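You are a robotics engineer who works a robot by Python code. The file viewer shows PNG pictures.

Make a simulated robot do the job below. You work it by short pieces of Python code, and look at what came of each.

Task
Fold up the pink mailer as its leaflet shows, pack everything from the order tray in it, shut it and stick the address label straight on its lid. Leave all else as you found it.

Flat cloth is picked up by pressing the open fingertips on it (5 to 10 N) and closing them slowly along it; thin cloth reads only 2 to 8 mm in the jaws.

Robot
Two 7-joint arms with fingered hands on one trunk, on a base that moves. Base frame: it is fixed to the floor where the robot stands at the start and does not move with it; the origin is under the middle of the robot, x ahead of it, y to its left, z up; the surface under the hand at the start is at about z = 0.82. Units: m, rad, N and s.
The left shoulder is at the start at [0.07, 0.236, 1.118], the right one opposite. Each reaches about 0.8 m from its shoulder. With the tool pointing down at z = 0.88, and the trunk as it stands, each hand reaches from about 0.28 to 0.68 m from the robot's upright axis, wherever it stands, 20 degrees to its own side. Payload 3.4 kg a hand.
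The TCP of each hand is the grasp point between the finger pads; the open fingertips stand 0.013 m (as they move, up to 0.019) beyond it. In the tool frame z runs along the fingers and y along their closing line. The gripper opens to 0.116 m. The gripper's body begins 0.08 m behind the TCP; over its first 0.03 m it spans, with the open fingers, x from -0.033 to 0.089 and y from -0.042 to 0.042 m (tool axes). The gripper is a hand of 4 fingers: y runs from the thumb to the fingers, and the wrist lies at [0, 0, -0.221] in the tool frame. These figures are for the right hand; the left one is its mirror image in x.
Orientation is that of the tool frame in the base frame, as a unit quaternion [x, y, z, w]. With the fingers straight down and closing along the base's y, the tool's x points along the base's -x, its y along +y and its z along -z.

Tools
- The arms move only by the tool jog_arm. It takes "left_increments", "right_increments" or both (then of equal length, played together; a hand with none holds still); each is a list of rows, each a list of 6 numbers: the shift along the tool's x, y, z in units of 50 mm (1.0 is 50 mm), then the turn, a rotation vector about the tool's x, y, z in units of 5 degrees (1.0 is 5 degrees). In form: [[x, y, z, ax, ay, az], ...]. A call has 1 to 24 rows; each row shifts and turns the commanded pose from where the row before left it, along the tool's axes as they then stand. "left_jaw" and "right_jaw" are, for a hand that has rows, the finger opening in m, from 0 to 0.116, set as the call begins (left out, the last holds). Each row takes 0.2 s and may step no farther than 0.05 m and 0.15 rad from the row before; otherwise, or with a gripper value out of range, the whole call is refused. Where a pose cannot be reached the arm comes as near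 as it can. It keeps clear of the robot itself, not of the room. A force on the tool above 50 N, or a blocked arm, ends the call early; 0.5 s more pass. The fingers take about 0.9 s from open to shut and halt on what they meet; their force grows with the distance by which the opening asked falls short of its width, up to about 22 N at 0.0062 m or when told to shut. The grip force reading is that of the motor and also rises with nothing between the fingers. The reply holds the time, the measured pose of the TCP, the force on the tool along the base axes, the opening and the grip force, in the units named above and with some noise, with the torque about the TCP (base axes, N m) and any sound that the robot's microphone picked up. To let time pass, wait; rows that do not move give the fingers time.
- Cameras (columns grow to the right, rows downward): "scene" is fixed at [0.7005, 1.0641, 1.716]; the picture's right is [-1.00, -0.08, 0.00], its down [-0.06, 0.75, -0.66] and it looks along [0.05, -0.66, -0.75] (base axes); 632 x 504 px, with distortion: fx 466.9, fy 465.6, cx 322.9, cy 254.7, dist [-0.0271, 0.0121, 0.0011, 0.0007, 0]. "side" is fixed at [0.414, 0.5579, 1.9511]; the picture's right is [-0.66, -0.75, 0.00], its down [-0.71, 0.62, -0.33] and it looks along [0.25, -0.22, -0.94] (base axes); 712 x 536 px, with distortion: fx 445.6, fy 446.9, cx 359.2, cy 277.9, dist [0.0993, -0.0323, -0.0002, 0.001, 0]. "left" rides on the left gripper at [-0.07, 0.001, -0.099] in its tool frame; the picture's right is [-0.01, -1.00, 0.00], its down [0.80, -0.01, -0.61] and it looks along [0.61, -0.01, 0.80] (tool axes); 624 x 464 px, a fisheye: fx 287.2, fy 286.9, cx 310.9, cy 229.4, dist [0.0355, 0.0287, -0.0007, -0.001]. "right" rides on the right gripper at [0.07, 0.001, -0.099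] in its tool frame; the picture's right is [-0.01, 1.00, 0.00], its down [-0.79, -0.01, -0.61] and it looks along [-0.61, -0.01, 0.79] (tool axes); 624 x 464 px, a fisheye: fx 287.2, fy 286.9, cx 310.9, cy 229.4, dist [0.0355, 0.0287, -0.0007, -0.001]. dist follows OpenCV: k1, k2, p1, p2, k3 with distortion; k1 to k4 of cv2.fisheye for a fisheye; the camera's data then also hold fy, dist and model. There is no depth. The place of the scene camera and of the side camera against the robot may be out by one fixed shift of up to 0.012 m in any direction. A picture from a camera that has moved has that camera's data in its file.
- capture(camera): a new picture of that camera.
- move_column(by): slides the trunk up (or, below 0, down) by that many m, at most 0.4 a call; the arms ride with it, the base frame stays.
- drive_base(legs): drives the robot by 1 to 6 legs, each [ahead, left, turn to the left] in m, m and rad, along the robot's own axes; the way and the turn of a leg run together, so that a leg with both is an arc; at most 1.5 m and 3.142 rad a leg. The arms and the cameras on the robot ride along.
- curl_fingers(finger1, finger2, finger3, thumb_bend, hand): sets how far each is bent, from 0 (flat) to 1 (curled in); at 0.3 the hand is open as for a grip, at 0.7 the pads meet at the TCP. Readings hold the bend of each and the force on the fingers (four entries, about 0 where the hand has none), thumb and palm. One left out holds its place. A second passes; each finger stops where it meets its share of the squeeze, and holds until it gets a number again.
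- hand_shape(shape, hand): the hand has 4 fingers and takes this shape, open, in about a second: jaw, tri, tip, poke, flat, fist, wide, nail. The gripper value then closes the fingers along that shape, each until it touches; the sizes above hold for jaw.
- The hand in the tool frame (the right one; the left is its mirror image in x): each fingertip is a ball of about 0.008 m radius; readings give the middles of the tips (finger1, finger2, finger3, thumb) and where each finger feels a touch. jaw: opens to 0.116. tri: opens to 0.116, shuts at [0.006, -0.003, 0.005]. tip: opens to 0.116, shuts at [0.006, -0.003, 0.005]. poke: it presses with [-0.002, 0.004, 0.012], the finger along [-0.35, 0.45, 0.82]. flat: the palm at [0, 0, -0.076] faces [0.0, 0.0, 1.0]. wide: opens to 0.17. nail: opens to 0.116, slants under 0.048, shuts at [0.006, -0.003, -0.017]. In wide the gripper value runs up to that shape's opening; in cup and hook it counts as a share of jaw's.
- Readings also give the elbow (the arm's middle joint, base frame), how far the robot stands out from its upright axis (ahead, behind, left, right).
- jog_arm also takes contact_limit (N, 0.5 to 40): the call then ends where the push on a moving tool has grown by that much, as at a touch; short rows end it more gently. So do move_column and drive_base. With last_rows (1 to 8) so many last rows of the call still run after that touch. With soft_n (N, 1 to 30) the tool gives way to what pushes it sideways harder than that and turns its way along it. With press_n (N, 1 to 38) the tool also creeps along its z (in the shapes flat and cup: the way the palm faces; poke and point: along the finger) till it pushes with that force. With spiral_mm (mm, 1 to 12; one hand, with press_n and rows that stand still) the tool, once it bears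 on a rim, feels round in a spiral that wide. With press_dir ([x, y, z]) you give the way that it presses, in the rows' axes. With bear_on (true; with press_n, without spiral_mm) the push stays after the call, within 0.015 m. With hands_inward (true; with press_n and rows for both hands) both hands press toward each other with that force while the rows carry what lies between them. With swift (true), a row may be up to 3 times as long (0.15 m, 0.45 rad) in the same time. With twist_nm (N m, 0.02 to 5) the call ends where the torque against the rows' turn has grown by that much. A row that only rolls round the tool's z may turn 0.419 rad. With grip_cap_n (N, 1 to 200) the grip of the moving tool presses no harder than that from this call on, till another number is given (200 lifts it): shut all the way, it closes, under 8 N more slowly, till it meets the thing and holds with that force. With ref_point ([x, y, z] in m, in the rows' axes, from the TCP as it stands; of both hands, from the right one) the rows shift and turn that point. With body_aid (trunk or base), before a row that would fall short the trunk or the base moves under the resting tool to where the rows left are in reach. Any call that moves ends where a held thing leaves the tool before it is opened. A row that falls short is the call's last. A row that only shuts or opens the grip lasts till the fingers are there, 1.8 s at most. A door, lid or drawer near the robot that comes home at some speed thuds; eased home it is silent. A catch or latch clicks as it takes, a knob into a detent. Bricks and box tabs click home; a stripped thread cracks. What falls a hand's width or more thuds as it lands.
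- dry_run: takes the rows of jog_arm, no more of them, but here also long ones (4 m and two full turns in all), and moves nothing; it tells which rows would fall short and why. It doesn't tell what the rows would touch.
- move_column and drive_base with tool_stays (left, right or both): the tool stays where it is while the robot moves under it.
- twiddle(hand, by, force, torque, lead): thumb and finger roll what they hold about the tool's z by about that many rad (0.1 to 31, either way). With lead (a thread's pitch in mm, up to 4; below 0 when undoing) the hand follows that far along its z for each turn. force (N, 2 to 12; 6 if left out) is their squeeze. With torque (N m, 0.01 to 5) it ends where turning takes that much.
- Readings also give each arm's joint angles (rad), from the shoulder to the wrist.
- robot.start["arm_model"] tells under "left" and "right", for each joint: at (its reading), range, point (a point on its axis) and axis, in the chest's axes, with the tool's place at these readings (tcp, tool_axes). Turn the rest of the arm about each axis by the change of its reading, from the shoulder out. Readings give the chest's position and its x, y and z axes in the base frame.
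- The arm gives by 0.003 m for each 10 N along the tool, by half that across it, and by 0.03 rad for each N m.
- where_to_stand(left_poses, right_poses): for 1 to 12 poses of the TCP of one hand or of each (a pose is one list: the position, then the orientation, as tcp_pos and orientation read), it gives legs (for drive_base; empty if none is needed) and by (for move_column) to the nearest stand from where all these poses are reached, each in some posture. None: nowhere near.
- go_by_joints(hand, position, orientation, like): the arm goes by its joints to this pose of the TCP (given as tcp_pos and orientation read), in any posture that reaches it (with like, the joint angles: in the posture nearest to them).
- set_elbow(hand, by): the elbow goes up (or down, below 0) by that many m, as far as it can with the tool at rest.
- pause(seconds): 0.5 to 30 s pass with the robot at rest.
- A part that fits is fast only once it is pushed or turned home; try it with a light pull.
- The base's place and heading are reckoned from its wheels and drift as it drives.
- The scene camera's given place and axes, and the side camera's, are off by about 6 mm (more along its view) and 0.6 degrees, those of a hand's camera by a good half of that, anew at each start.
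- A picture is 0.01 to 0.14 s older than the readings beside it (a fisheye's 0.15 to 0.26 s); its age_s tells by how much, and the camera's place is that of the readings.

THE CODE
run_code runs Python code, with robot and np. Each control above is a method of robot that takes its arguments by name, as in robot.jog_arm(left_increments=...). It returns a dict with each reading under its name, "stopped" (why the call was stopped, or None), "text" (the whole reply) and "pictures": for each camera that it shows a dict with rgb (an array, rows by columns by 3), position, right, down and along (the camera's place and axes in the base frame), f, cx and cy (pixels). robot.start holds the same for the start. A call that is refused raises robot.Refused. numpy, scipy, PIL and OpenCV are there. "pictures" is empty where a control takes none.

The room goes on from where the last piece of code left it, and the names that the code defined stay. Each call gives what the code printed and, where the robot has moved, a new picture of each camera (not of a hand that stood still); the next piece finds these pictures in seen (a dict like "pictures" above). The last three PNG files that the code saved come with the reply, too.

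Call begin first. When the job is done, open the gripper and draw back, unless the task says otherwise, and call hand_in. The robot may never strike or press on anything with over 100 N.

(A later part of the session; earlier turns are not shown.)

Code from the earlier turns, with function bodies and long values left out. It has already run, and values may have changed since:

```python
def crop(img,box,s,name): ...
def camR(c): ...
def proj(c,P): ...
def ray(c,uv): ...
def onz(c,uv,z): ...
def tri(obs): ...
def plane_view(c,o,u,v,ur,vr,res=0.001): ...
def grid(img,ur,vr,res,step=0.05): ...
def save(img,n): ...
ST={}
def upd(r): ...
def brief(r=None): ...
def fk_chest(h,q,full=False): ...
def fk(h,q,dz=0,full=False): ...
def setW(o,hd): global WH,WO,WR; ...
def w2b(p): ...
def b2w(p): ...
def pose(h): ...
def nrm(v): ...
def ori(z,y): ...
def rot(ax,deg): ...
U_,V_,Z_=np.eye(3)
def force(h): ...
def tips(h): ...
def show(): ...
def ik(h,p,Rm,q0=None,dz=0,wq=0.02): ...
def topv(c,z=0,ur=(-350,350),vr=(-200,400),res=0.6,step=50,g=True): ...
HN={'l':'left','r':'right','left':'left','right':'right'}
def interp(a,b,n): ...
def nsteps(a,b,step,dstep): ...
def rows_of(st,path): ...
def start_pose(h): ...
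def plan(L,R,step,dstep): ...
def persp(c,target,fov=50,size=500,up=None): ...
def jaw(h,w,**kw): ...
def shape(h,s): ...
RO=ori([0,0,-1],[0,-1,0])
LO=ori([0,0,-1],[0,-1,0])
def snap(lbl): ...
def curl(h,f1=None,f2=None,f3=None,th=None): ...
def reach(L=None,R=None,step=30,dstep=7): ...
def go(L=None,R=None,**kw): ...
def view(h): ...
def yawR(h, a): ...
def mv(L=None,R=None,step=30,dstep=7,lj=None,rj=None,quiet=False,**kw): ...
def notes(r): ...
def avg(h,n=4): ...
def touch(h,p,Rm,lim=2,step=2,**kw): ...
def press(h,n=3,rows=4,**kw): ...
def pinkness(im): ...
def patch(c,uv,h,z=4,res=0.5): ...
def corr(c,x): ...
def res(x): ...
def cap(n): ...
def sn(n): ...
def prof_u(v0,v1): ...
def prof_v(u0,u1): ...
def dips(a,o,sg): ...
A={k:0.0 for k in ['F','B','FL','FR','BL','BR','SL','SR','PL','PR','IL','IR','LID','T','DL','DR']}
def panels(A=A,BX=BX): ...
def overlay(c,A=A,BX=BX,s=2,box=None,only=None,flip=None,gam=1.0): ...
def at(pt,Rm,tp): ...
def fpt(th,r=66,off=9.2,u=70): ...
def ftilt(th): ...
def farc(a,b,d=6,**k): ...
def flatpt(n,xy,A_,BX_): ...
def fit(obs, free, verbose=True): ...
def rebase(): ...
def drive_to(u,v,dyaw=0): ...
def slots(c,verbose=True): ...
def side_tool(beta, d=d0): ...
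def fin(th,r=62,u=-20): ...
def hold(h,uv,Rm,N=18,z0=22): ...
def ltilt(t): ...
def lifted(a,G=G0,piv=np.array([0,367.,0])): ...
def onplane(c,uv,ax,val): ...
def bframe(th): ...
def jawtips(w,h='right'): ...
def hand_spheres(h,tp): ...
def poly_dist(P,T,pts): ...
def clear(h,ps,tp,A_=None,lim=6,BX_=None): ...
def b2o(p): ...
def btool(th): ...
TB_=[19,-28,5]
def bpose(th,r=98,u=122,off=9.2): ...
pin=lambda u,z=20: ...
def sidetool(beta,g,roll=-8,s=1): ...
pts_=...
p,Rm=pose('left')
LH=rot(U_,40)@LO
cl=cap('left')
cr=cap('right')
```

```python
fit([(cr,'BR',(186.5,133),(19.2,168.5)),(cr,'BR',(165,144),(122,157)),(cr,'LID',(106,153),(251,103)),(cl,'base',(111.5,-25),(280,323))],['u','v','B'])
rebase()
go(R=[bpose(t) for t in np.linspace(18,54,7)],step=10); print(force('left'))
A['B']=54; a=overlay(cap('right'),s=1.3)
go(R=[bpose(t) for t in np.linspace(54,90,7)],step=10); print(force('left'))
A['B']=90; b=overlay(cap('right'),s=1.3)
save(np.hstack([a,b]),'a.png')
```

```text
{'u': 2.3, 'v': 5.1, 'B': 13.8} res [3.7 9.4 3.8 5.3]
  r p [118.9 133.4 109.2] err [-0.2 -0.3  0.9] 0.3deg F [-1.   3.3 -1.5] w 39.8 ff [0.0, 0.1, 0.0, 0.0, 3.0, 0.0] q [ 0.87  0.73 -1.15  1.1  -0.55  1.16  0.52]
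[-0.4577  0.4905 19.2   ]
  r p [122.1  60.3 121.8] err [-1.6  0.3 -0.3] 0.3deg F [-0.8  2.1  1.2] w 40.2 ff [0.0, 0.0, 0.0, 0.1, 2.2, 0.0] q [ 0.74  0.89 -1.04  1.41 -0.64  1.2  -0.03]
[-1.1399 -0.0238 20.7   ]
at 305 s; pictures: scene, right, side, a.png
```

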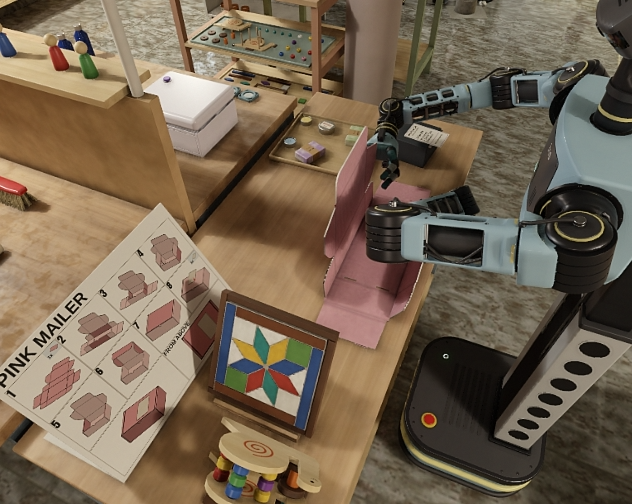

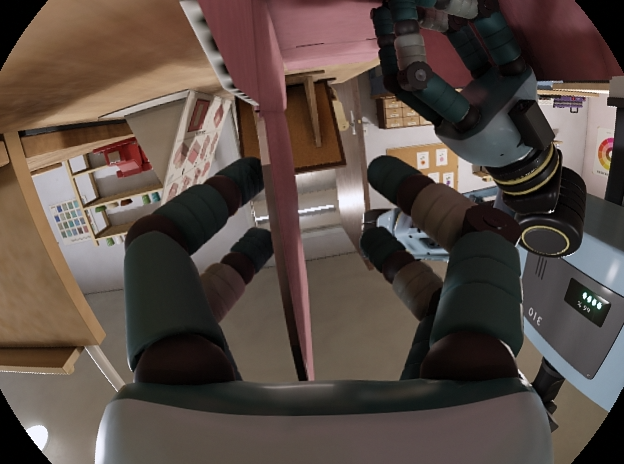

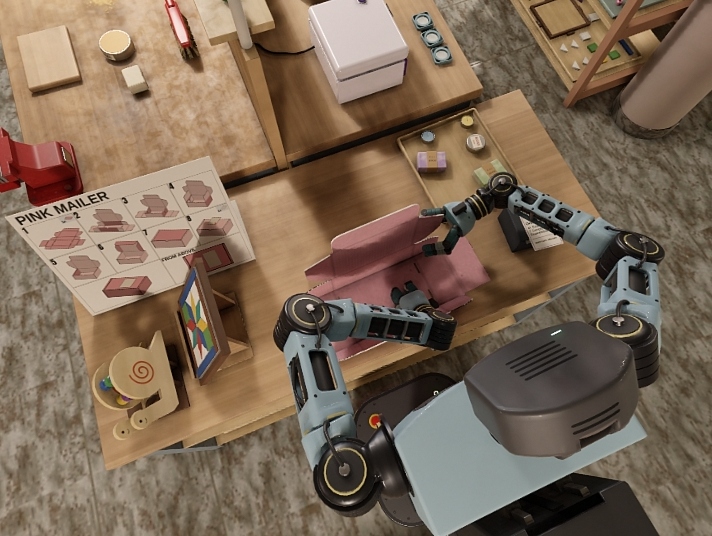

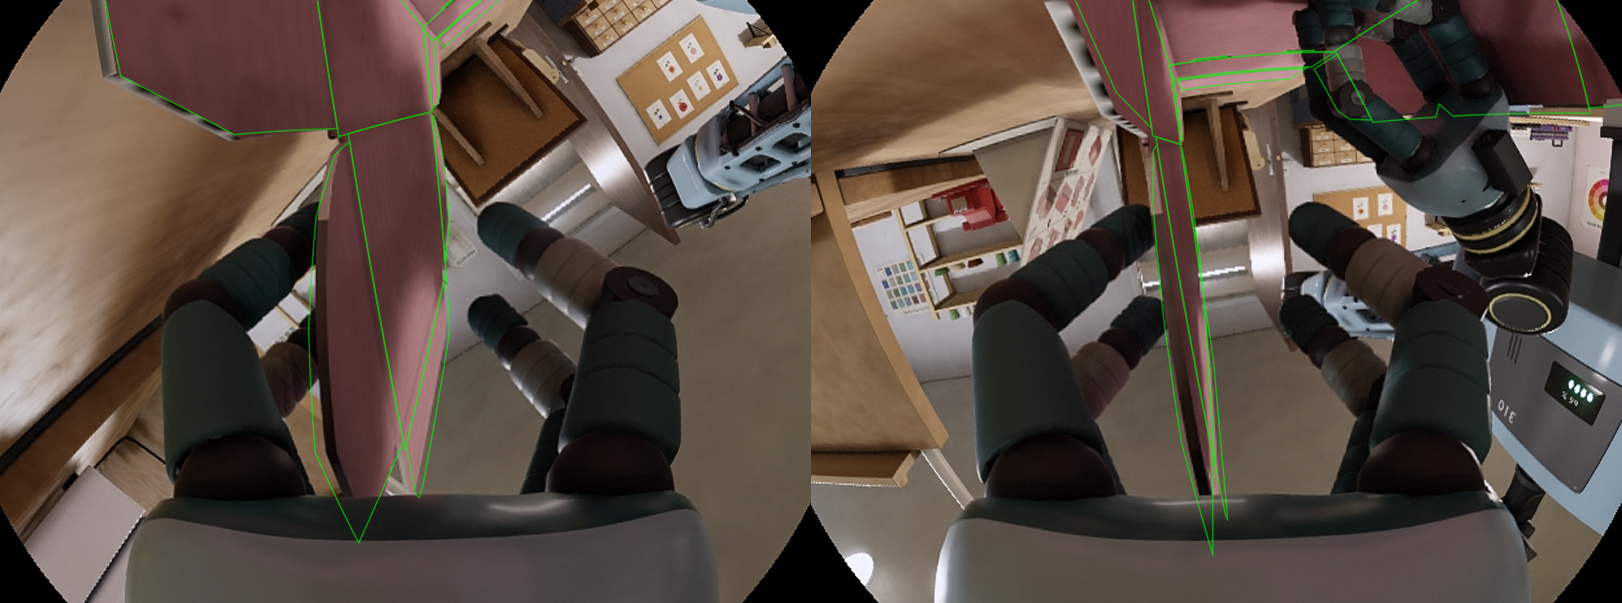

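```python
print(clear('l',pose('left'),jawtips(0,'left'),{'B':128,'LID':3},lim=20))
go(R=[bpose(t) for t in np.linspace(90,114,5)],step=8); print(force('left'))
go(R=[bpose(t) for t in np.linspace(114,128,4)],step=6); print(force('left'))
A['B']=127; a=overlay(cap('right'),s=1.3)
for t in [115,100,92,86,78]:
    mv(R=[bpose(t)],step=8,quiet=True); print(t,ST['right_finger forces'])
upd(robot.pause(seconds=1)); A['B']=90; cr=cap('right'); b=overlay(cr,s=1.3)
save(np.hstack([a,b]),'a.png')
```

```text
{'f1tip-base': -5, 'f1dist-base': -3, 'f1prox-base': 3, 'f2tip-base': -6, 'f2dist-base': -3, 'f2prox-base': 3, 'f3tip-base': 5, 'f3dist-base': 16, 'thtip-base': 5, 'thdist-base': 16, 'f1dist-F': 9, 'f1prox-F': -1, 'f2dist-F': 9, 'f2prox-F': -1, 'palm-F': -8, 'body-F': 6, 'cam-F': 16, 'f3prox-LID': 16, 'thprox-LID': 16, 'wrist-T': 10, 'f1tip-table': -3, 'f1dist-table': -1, 'f1prox-table': 6, 'f2tip-table': -3, 'f2dist-table': -1, 'f2prox-table': 6, 'f3tip-table': 7, 'f3dist-table': 19, 'thtip-table': 7, 'thdist-table': 19}
  r p [126.8  12.4 108.7] err [-0.6 -1.1  1.2] 0.3deg F [-1.   2.4 -0.2] w 39.8 ff [0.0, 0.0, 0.0, 0.1, 2.0, 0.0] q [ 0.66  1.   -1.04  1.59 -0.71  1.17 -0.37]
[-1.2532  0.3598 19.9   ]
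  r p [130.1  -6.8  92.4] err [0.9 2.9 0.8] 0.4deg F [-1.1  7.5  5.2] w 34.3 ff [0.1, 0.1, 5.5, 0.1, 2.5, 0.0] q [ 0.61  1.06 -1.03  1.69 -0.79  1.1  -0.54]
[ 0.327   0.3051 20.1   ]
  >> stopped in row 3 (right hand): the held thing left the tool; the commanded pose is now the measured one
STOP stopped in row 3 (right hand): the held thing left the tool; the commanded pose is now the measured one
115 [0.0, 0.0, 0.1, 0.0, 1.4, 0.0]
100 [0.0, 0.0, 0.1, 0.1, 0.3, 0.1]
92 [0.1, 0.0, 0.1, 0.0, 0.1, 0.1]
86 [0.1, 0.0, 0.0, 0.0, 0.1, 0.1]
78 [0.0, 0.0, 0.0, 0.0, 0.0, 0.0]
at 318 s; pictures: scene, right, side, a.png
```

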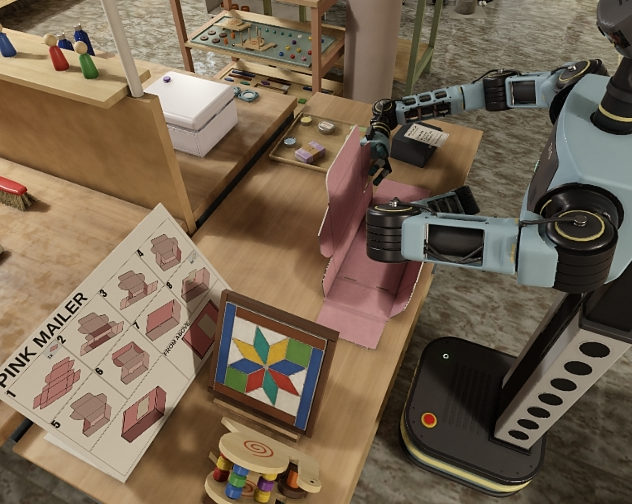

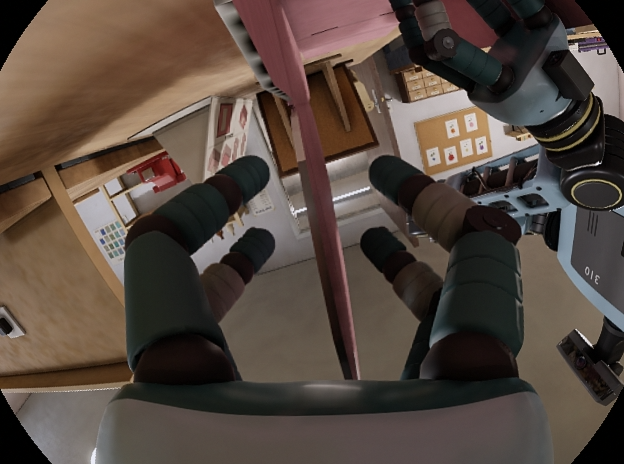

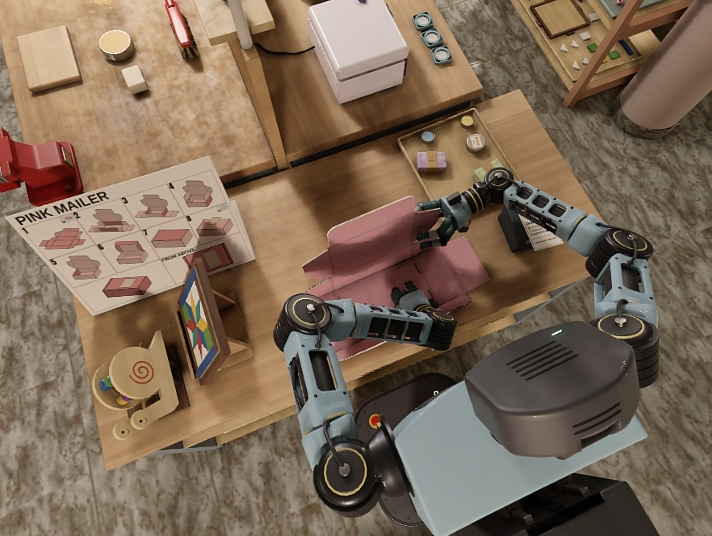

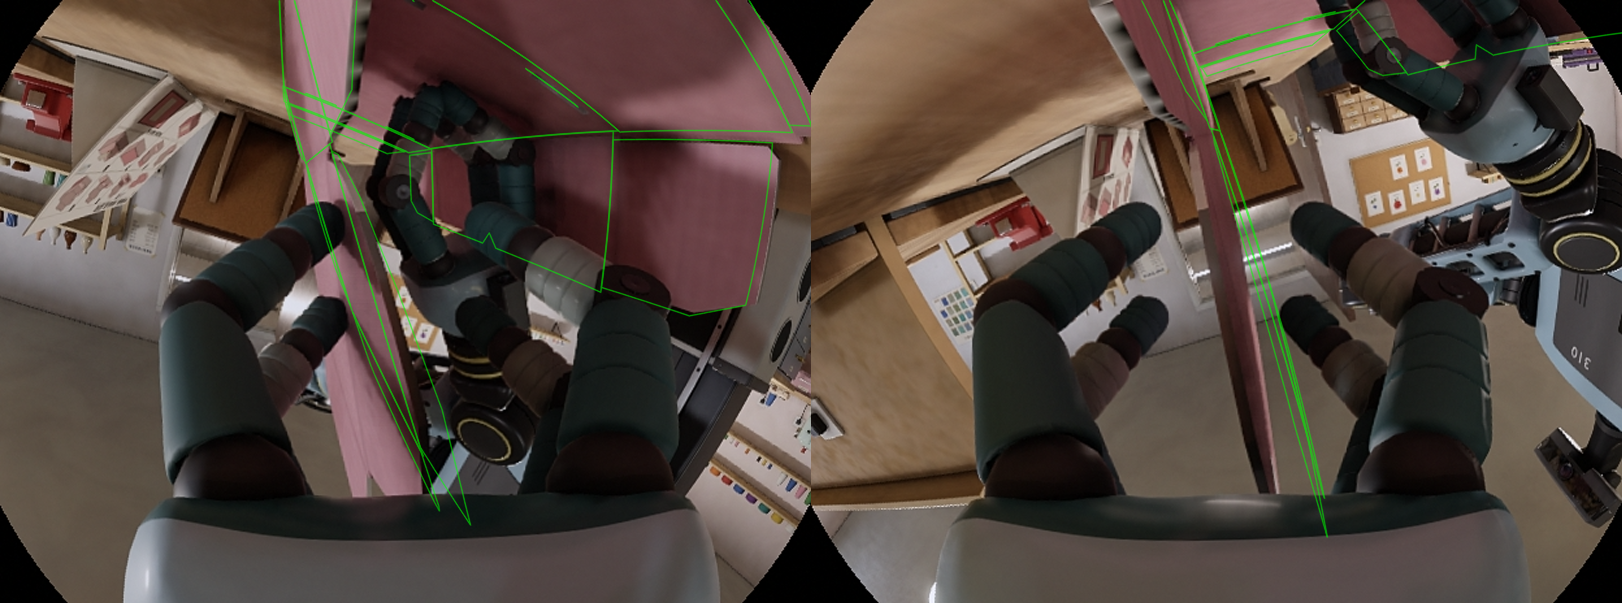

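```python
A['B']=87
p,Rm=pose('left'); go(L=[(p+[0,3,25],Rm),([30,-20,120],rot(U_,25)@LO),([-110,-60,150],LO)],step=15,quiet=True); 
go(R=[bpose(84),(bpose(84)[0]+[85,0,25],bpose(84)[1])],step=15,quiet=True)
go(R=[([240,0,170],rot(V_,35)@RO),([150,-30,150],RO)],L=[([-130,-30,150],LO)],rj=100,lj=100)
upd(robot.pause(seconds=0.5)); cl,cr=cap('left'),cap('right')
fit(slots(cl)+slots(cr),['u','v','yaw'])
save(np.hstack([overlay(cl,s=1.3),overlay(cr,s=1.3)]),'a.png')
```

```text
l p [-130.5  -30.1  149.4] err [-0.5 -0.1 -0.6] 0.4deg F [-0.3 -0.5  0.3] w 100.4 ff [0.1, 0.0, 0.0, 0.1, 0.0, 0.1] q [ 1.5   0.84 -1.57  2.21 -1.65  1.55  1.38]
  r p [152.8 -31.8 149.3] err [ 2.8 -1.8 -0.7] 0.3deg F [0.2 0.1 0.3] w 100.0 ff [0.1, 0.0, 0.1, 0.0, 0.0, 0.1] q [ 1.15  0.88 -1.22  2.21 -1.78  1.75  1.24]
slot -1 40 [-110.9   36.5] 4.8 30.4
slot 1 -40 [112.4 -44.8] 9.6 32.4
slot 1 40 [112.1  38.7] 8.0 30.8
slot -1 40 [-110.5   36. ] 6.4 31.6
slot 1 -40 [112.2 -45.2] 4.0 32.4
slot 1 40 [112.3  36.2] 4.4 32.0
{'u': 0.6, 'v': -3.7, 'yaw': -0.1} res [0.4 0.8 2.  0.5 1.4 0.5]
at 328 s; pictures: scene, right, left, side, a.png
```

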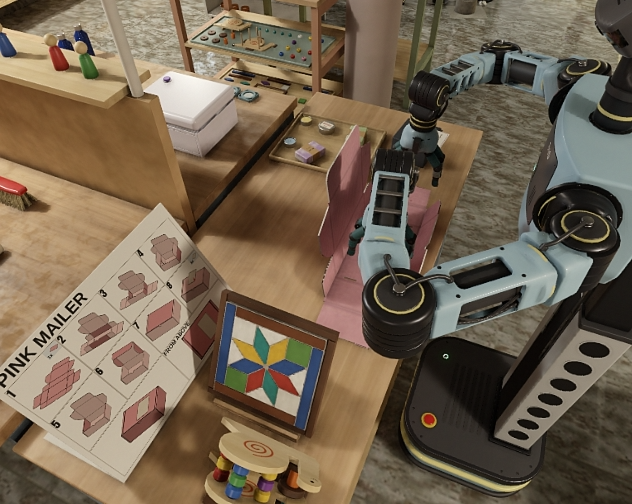

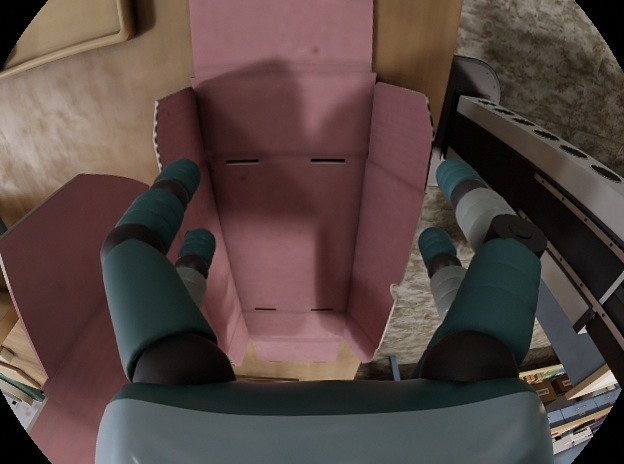

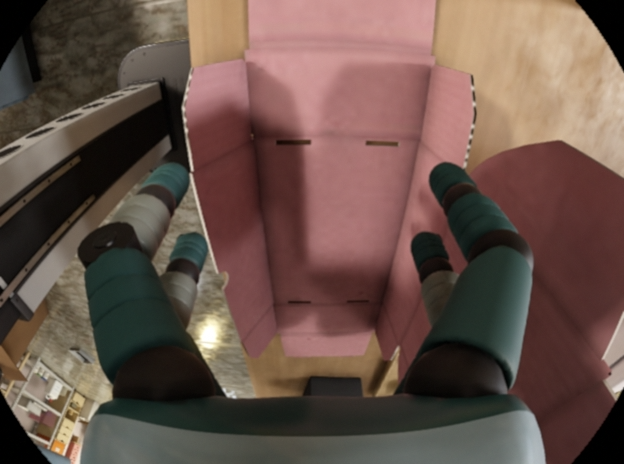

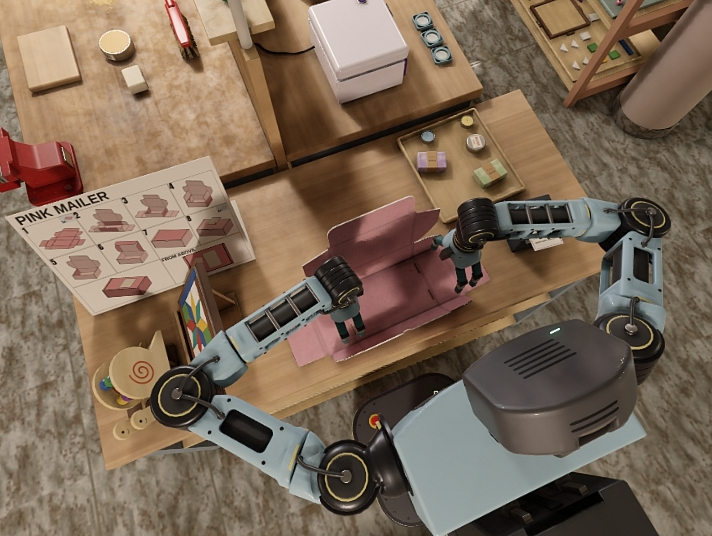

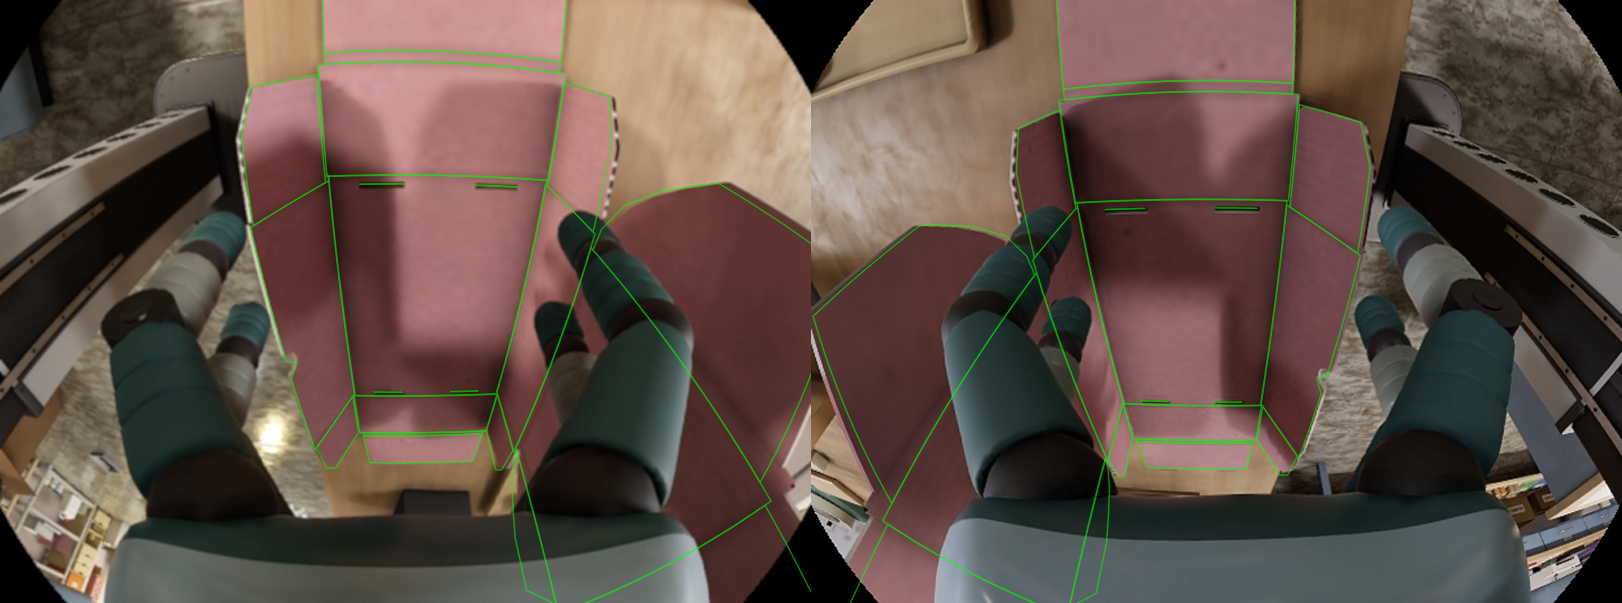

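```python
rebase(); A['B']=86; A['F']=64
RHp=(np.array([40,26,14.]),RO)
def fp(t,u=-38,r=64): return at(fpt(t,r=r,u=u),rot(U_,np.interp(t,[60,128],[12,28]))@LO,[0,-5,4])
for t in (55,90,128): print(t,clear('l',fp(t),jawtips(0,'left'),{'F':t}),clear('r',RHp,jawtips(0),{'F':t}))
go(R=[([40,20,120],RO),([40,26,60],RO)],L=[(fp(50)[0]+[0,-10,70],fp(50)[1])],rj=0,lj=0)
jaw('r',0)
hold('r',(40,26),RO,N=20)
go(L=[fp(52)],step=12)
```

```text
55 {'f3tip-F': -2, 'f3dist-F': -6, 'thtip-F': -2, 'thdist-F': -6} {'f1tip-base': -1, 'f2tip-base': -1, 'f3tip-base': -1, 'thtip-base': -1, 'f3prox-B': 4, 'thprox-B': 4, 'f1tip-table': 1, 'f2tip-table': 1, 'f3tip-table': 1, 'thtip-table': 1}
90 {'f3tip-F': -3, 'f3dist-F': -8, 'thtip-F': -3, 'thdist-F': -8} {'f1tip-base': -1, 'f2tip-base': -1, 'f3tip-base': -1, 'thtip-base': -1, 'f3prox-B': 4, 'thprox-B': 4, 'f1tip-table': 1, 'f2tip-table': 1, 'f3tip-table': 1, 'thtip-table': 1}
128 {'f1tip-F': 4, 'f2tip-F': 4, 'f3tip-F': -2, 'f3dist-F': 3, 'thtip-F': -2, 'thdist-F': 3} {'f1tip-base': -1, 'f2tip-base': -1, 'f3tip-base': -1, 'thtip-base': -1, 'f3prox-B': 4, 'thprox-B': 4, 'f1tip-table': 1, 'f2tip-table': 1, 'f3tip-table': 1, 'thtip-table': 1}
  l p [ -37.  -140.5  116.5] err [ 1.  -0.6 -0.6] 0.5deg F [0.2 0.3 0.3] w 10.3 ff [0.0, 0.0, 0.0, 0.1, 0.0, 0.1] q [ 1.45  0.38 -1.74  2.45 -1.98  1.63  2.11]
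  r p [41.1 27.6 60.1] err [1.1 1.6 0.1] 0.4deg F [ 0.4  1.2 -1. ] w 9.7 ff [0.0, 0.1, 0.1, 0.1, 0.1, 0.0] q [ 1.13  0.42 -1.41  1.74 -1.98  1.61  1.26]
  press>> [] [38.7 25.3 12.3] [ 2.4 -2.7 20.8] [0.1, 0.1, 0.0, 0.1, 0.0, 0.1]
  l p [ -37.6 -131.9   55.6] err [ 0.4 -3.6  6.9] 1.1deg F [  0.6 -11.   19.2] w 0.1 ff [0.1, 0.1, 13.6, 0.0, 7.5, 0.0] q [ 1.36  0.4  -1.91  2.36 -2.21  1.52  2.06]
at 338 s; pictures: scene, right, left, side
```

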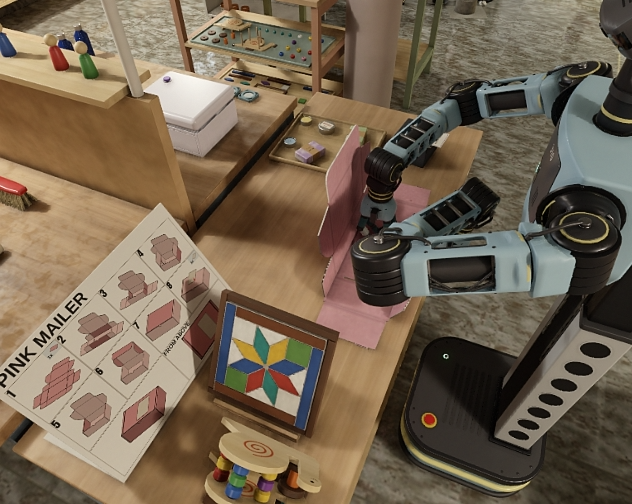

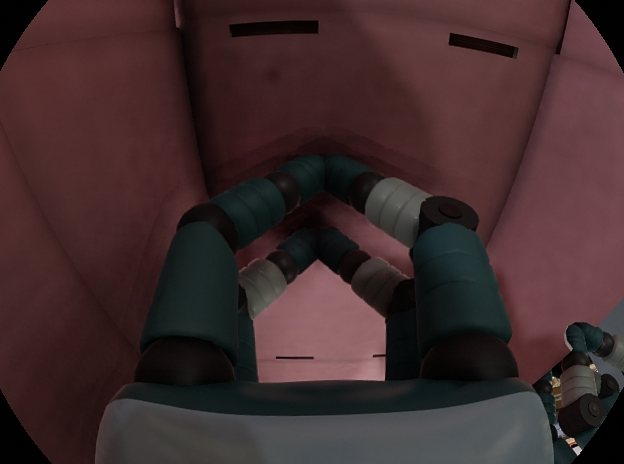

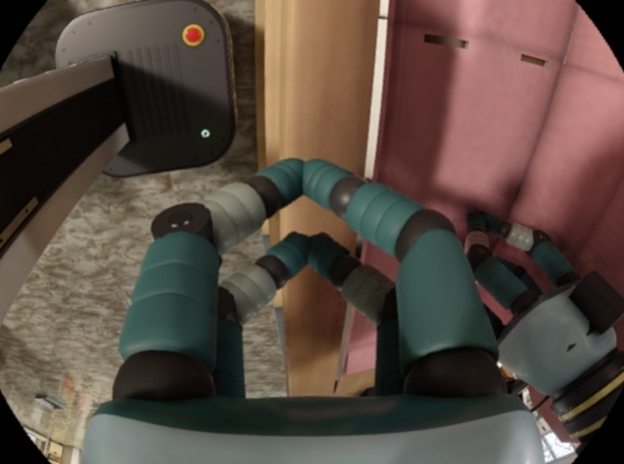

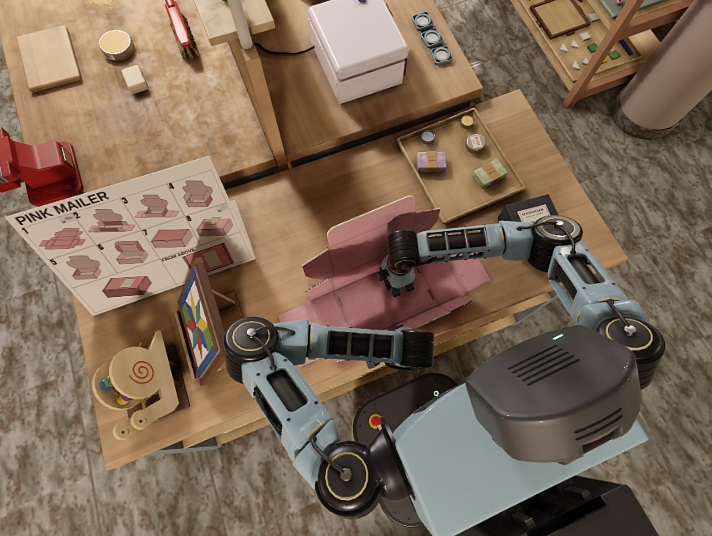

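```python
p,Rm=pose('left'); go(L=[(p+[0,-8,12],Rm),([-40,-115,110],Rm)],step=10)
jaw('l',40); jaw('l',40)
def fp(t,u=-40,r=64): return at(fpt(t,r=r,u=u),rot(U_,np.interp(t,[60,128],[15,20]))@LO,[0,28,5])
for t in (50,90,128): print(t,clear('l',fp(t),jawtips(40,'left'),{'F':max(t,62)}))
cl=cap('left'); fit(slots(cl),['u','v','yaw']) if len(slots(cl,False))>2 else None
save(overlay(cl,s=1.6),'a.png')
```

```text
l p [ -40.2 -109.   102. ] err [-0.2  6.  -8. ] 0.9deg F [ 0.5  0.5 -0.2] w 0.1 ff [0.0, 0.0, 0.0, 0.0, 0.0, 0.0] q [ 1.47  0.45 -1.77  2.38 -2.    1.54  1.98]
50 {}
90 {'f1tip-F': 0, 'f2tip-F': 0}
128 {'f1tip-F': 0, 'f2tip-F': 0}
at 342 s; pictures: scene, left, side, a.png
```

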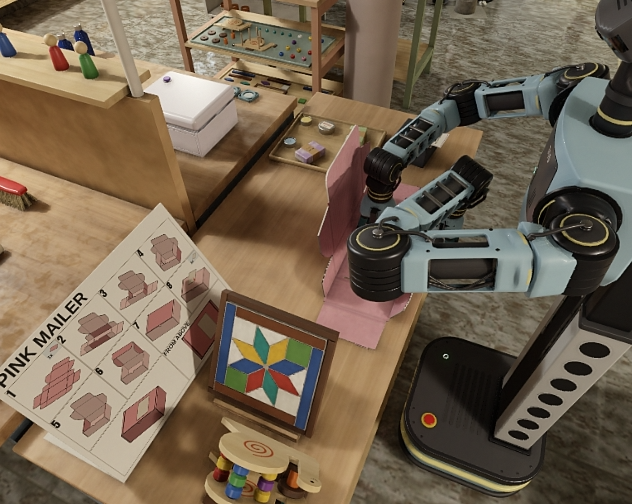

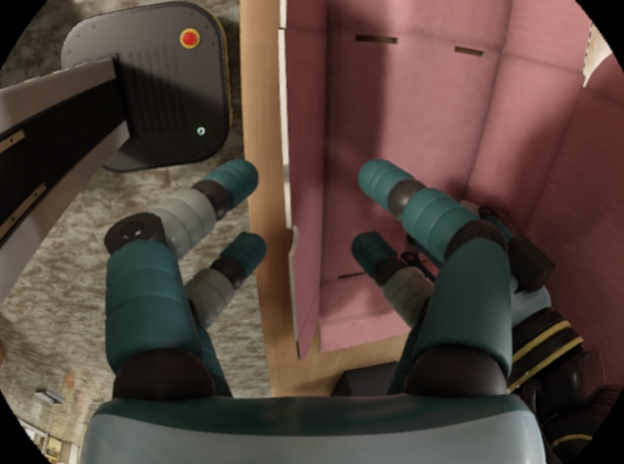

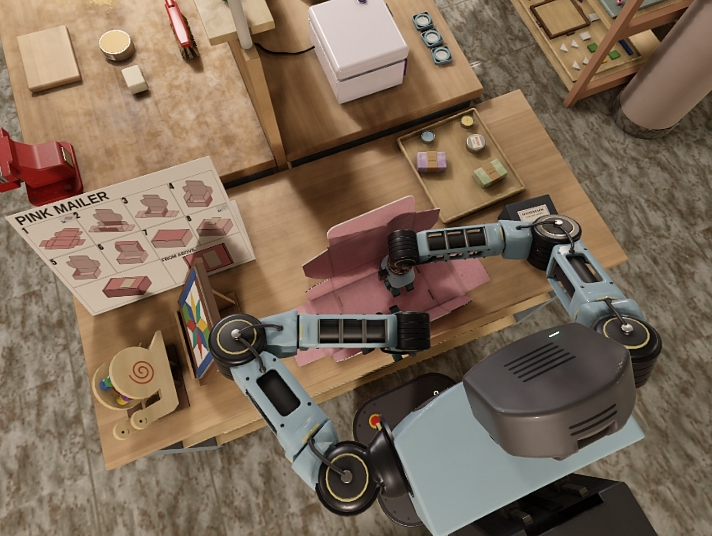

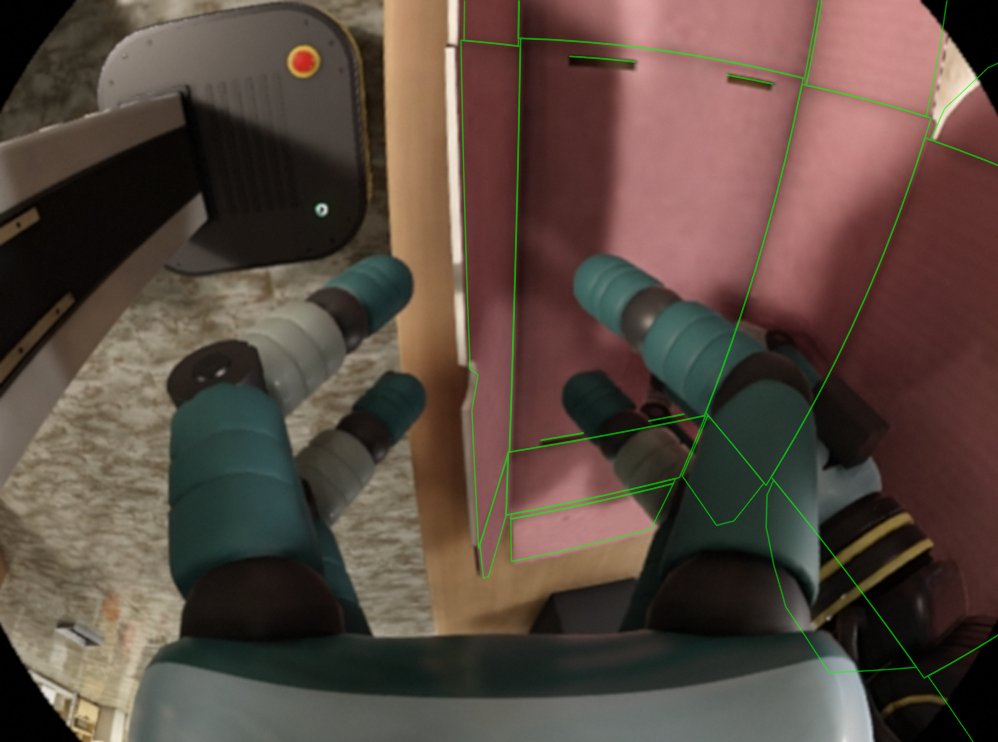

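```python
go(L=[fp(52)],step=10)
for a,b in [(52,100),(100,118),(118,125),(125,130)]:
    mv(L=[fp(t) for t in np.linspace(a,b,int((b-a)/6)+2)],step=8,quiet=True); print(b,ST['left_finger forces'],force('left').round(1),force('right').round(1))
    if sum(ST['left_finger forces'])>7: break
A['F']=127; a=overlay(cap('left'),s=1.3)
mv(L=[fp(t) for t in (120,110,100,90,78)],step=10)
upd(robot.pause(seconds=1)); A['F']=90; b=overlay(cap('left'),s=1.3)
save(np.hstack([a,b]),'a.png')
```

```text
l p [-38.8 -96.   58. ] err [1.2 0.9 0.1] 0.4deg F [ 0.3 -0.3  0. ] w 39.3 ff [0.0, 0.0, 0.1, 0.0, 0.0, 0.0] q [ 1.41  0.41 -1.89  2.31 -2.19  1.51  2.  ]
100 [0.8, 1.5, 0.0, 0.1, 0.0, 0.0] [ 0.4 -2.9 -1.8] [ 1.9  0.4 19. ]
118 [1.8, 1.7, 0.1, 0.0, 0.0, 0.0] [-1.4 -4.2  0.1] [ 2.2 -0.2 18.8]
125 [1.7, 1.9, 0.0, 0.0, 0.0, 0.0] [ 0.6 -4.4 -0.8] [ 0.8 -0.3 19.7]
130 [1.7, 2.0, 0.0, 0.1, 0.0, 0.0] [ 0.  -4.7  1. ] [ 2.2  0.7 19. ]
  l p [-41.2 -71.   74.1] err [-1.2  1.8 -0.4] 0.4deg F [0.  0.  0.2] w 39.4 ff [0.0, 0.0, 0.1, 0.0, 0.0, 0.0] q [ 1.43  0.45 -1.85  2.28 -2.17  1.5   1.92]
at 353 s; pictures: scene, left, side, a.png
```

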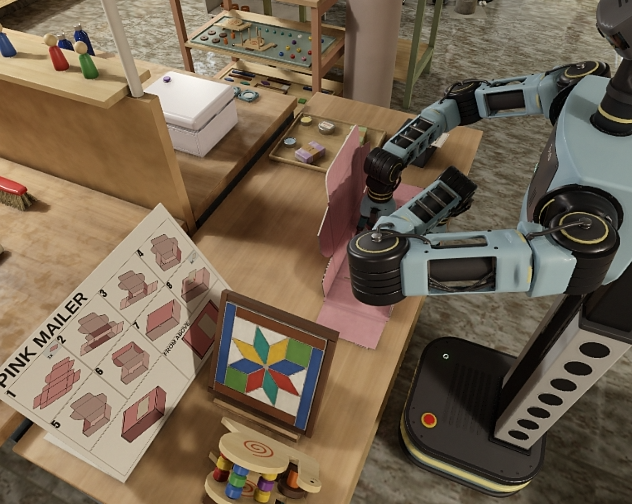

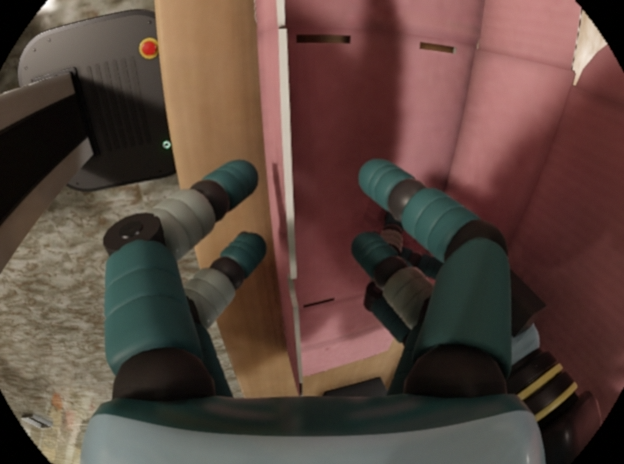

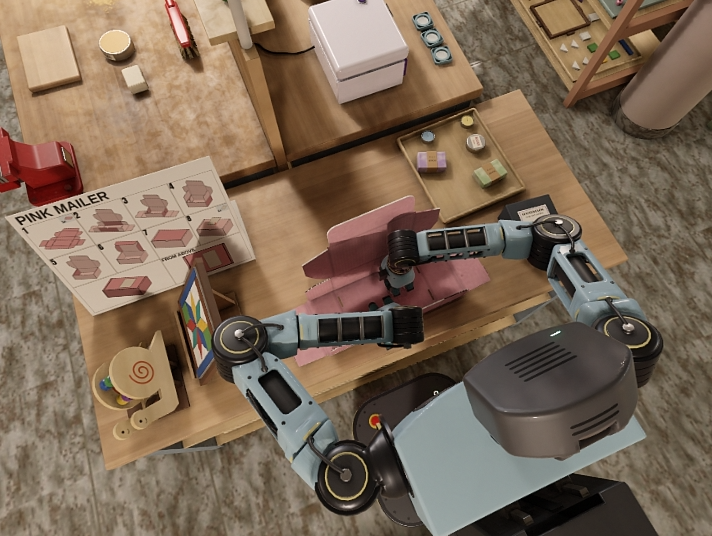

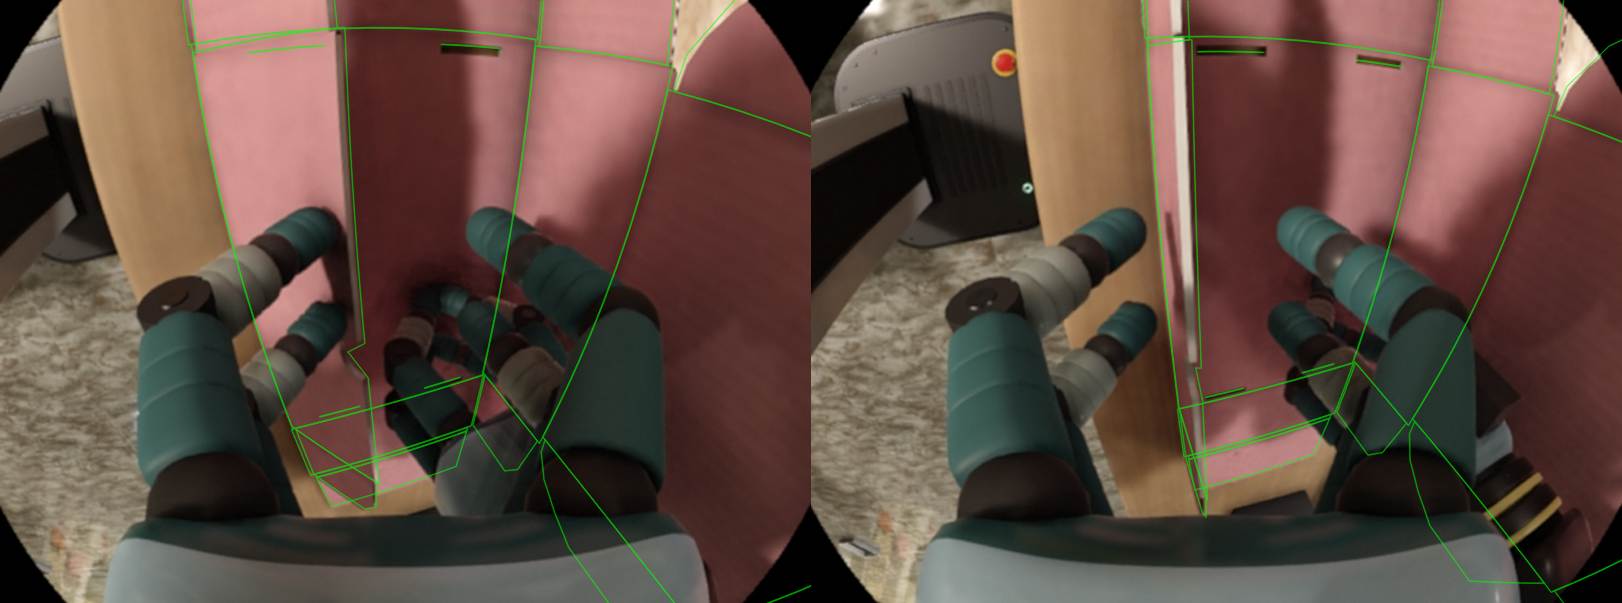

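```python
A['F']=88
def mind(h,ps,tp,A_,panel,parts=None):
    p,Rm=ps; sp=[s for s in hand_spheres(HN[h],tp) if parts is None or s[0].startswith(parts)]
    pts=np.array([p+Rm@s[1] for s in sp]); rr=np.array([s[2] for s in sp]); P=panels({**A,**A_})
    return (poly_dist(P[panel],P['T_'+panel],pts)-rr-1.1).min()
def earpose(s,fb,phi,r=54,z=40):
    h='left' if s<0 else 'right'; nm=('F' if fb<0 else 'B')+('L' if s<0 else 'R')
    w=40 if fb>0 else 85
    Rm=rot(U_,np.interp(phi,[0,60],[12,0]) if fb>0 else 0)@RO
    t=np.radians(phi); e=np.array([s*np.cos(t),-fb*np.sin(t),0]); n=np.array([-s*np.sin(t),-fb*np.cos(t),0])
    H=np.array([s*114.7,fb*(76+z*np.tan(np.radians(90-A['F' if fb<0 else 'B']))),z]); tp=jawtips(w,h); off=25.
    for i in range(6):
        ps=at(H+r*e-off*n,Rm,tp[2]); off-=mind(h,ps,tp,{nm:phi},nm,('f3',))*0.9
    return at(H+r*e-off*n,Rm,tp[2]),h,nm,tp,off
for fb in (1,-1):
  for phi in (-12,0,30,60,90,110,130):
    ps,h,nm,tp,off=earpose(-1,fb,phi); print(nm,phi,ps[0].round(),round(off,1),clear(h,ps,tp,{nm:max(phi,0),**({'BL':90} if fb<0 else {})},lim=7))
```

```text
BL -12 [-185.   70.   39.] 9.1 {'f3prox-DL': -6, 'palm-DL': -9}
BL 0 [-188.   59.   39.] 9.0 {'f3tip-BL': 0, 'f3dist-BL': 1, 'f3prox-DL': 0, 'palm-DL': 2}
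BL 30 [-185.   31.   42.] 9.0 {'f3tip-BL': 0, 'f3dist-BL': 2}
BL 60 [-169.    9.   45.] 9.0 {'f3tip-BL': 0, 'f3dist-BL': 1}
BL 90 [-144.   -3.   45.] 10.6 {'f3tip-BL': 1, 'f3dist-BL': 0, 'f3prox-BL': 4}
BL 110 [-129.   -5.   45.] 14.9 {'f3tip-BL': 6, 'f3dist-BL': 0, 'f3prox-BL': 3}
BL 130 [-114.   -3.   45.] 19.4 {'f3dist-BL': 0, 'f3prox-BL': 2}
FL -12 [-183. -154.   45.] 15.3 {}
FL 0 [-188. -143.   45.] 15.4 {'f3tip-FL': 6, 'f3dist-FL': 0}
FL 30 [-188. -114.   45.] 14.6 {'f3tip-FL': 5, 'f3dist-FL': 0}
FL 60 [-172.  -87.   45.] 12.6 {'f3tip-FL': 4, 'f3dist-FL': 0}
FL 90 [-144.  -74.   45.] 10.3 {'f3tip-FL': 1, 'f3dist-FL': 0}
FL 110 [-124.  -74.   45.] 9.3 {'f3tip-FL': 0, 'f3dist-FL': 0}
FL 130 [-106.  -81.   45.] 9.1 {'f3tip-FL': 0, 'f3dist-FL': 0}
at 353 s; pictures: none, as the robot has not moved
```

```python
def earpose(s,fb,phi,z=40):
    h='left' if s<0 else 'right'; nm=('F' if fb<0 else 'B')+('L' if s<0 else 'R')
    w=40 if fb>0 else 85; r=np.interp(phi,[0,90],[60,54])
    Rm=(rot(V_,s*np.interp(phi,[0,50],[10,0]))@rot(U_,np.interp(phi,[0,60],[12,0])) if fb>0 else np.eye(3))@RO
    t=np.radians(phi); e=np.array([s*np.cos(t),-fb*np.sin(t),0]); n=np.array([-s*np.sin(t),-fb*np.cos(t),0])
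    H=np.array([s*114.7,fb*(76+z*np.tan(np.radians(90-A['F' if fb<0 else 'B']))),z]); tp=jawtips(w,h); off=25.
    for i in range(6):
        ps=at(H+r*e-off*n,Rm,tp[2]); off-=mind(h,ps,tp,{nm:phi},nm,('f3',))*0.9
    return at(H+r*e-off*n,Rm,tp[2]),h,nm,tp,off
def arm(h,path,**kw): return go(**{'L' if HN[h]=='left' else 'R':path},**kw)
def ear_start(s,fb):
    ps,h,nm,tp,_=earpose(s,fb,-10); out=(ps[0]+[s*30,0,0],ps[1])
    print(clear(h,ps,tp,lim=5),clear(h,out,tp,lim=10))
    return h,ps,out
def ear_fold(s,fb,top=128):
    _,h,nm,tp,_=earpose(s,fb,0)
    arm(h,[earpose(s,fb,t)[0] for t in np.linspace(-10,top,16)],step=9)
    A[nm]=top; a=overlay(cap(h),s=1.3)
    arm(h,[earpose(s,fb,t)[0] for t in np.linspace(top,72,6)],step=12,quiet=True)
    upd(robot.pause(seconds=0.6)); A[nm]=90; b=overlay(cap(h),s=1.3); save(np.hstack([a,b]),'a.png')
p,Rm=pose('left'); go(L=[(p+[0,0,50],Rm),([-150,-50,130],LO),([-225,10,120],LO)],lj=40,quiet=True)
h,ps,out=ear_start(-1,1)
go(L=[(out[0]+[0,-10,50],out[1]),out,ps],step=12)
ear_fold(-1,1)
```

```text
{'palm-DL': 3} {}
  l p [-190.4   70.9   36.7] err [0.3 1.2 0.9] 0.5deg F [-0.9 -0.2  0. ] w 39.6 ff [0.0, 0.0, 0.0, 0.1, 0.0, 0.1] q [ 1.33  1.01 -1.74  1.95 -1.95  1.02  1.07]
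  l p [-114.3   -4.7   43.9] err [ 1.1 -1.3 -1.1] 0.2deg F [-0.3 -0.9 -0.2] w 39.6 ff [0.0, 0.0, 1.0, 0.1, 0.0, 0.1] q [ 1.35  0.71 -1.74  1.98 -1.86  1.35  1.34]
at 367 s; pictures: scene, left, side, a.png
```

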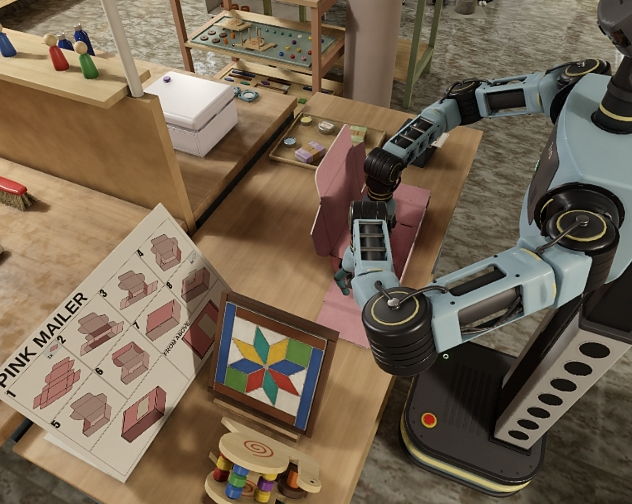

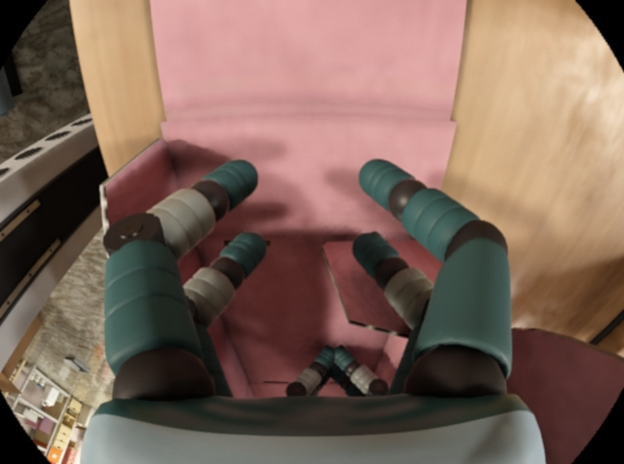

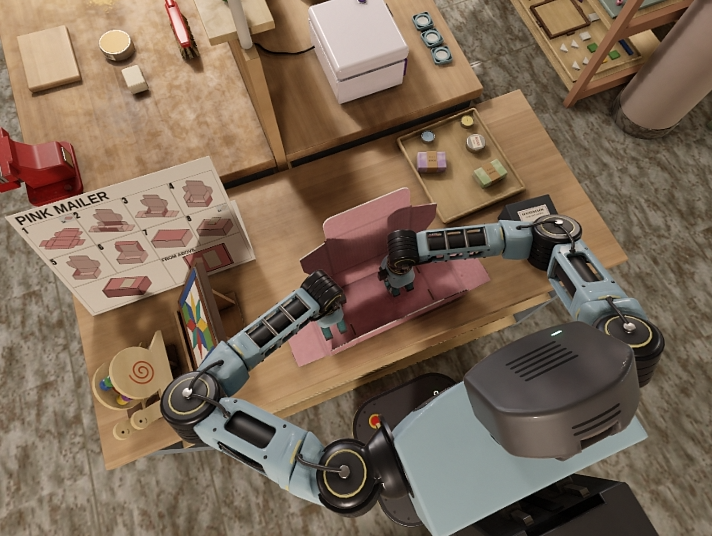

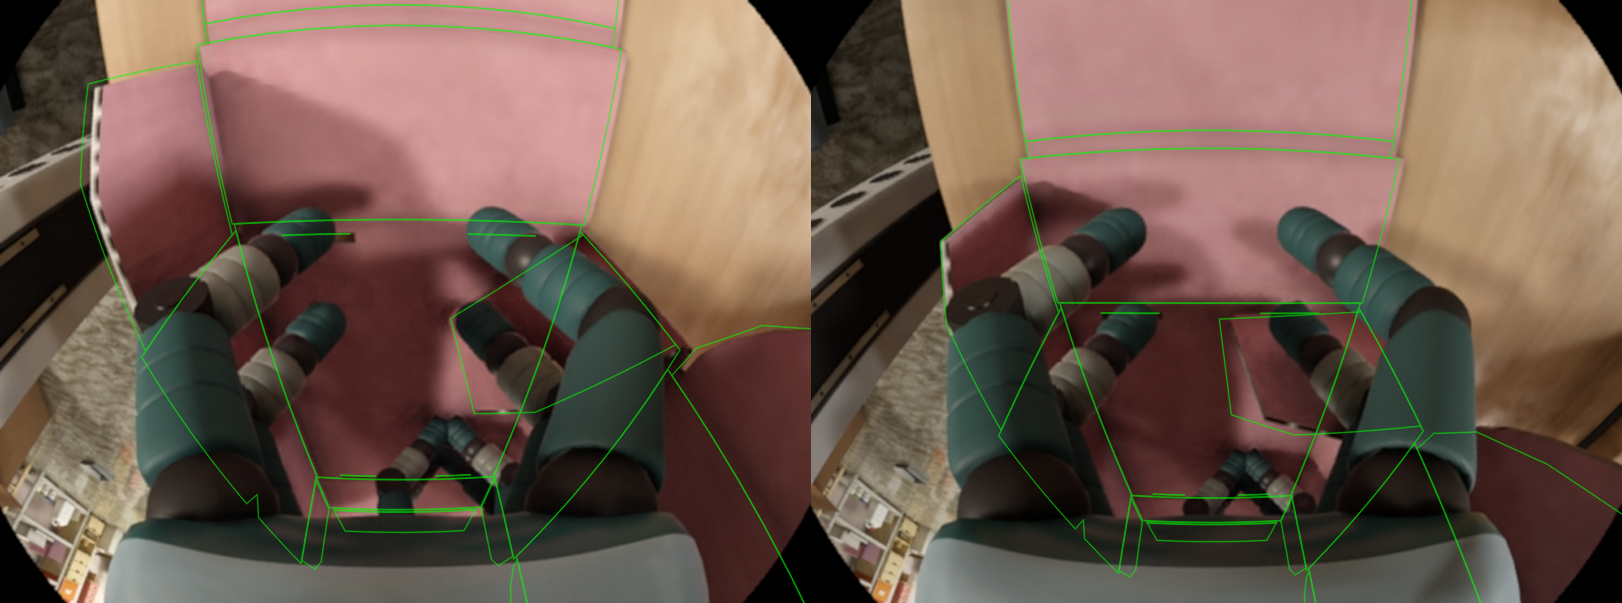

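```python
go(L=[(pose('left')[0]+[-25,0,20],None),([-170,-10,130],LO)],lj=85,quiet=True)
upd(robot.pause(seconds=0.6)); cl=cap('left')
save(overlay(cl,s=3,box=(150,60,600,420),gam=0.7),'a.png')
```

```text
at 369 s; pictures: scene, left, side, a.png
```

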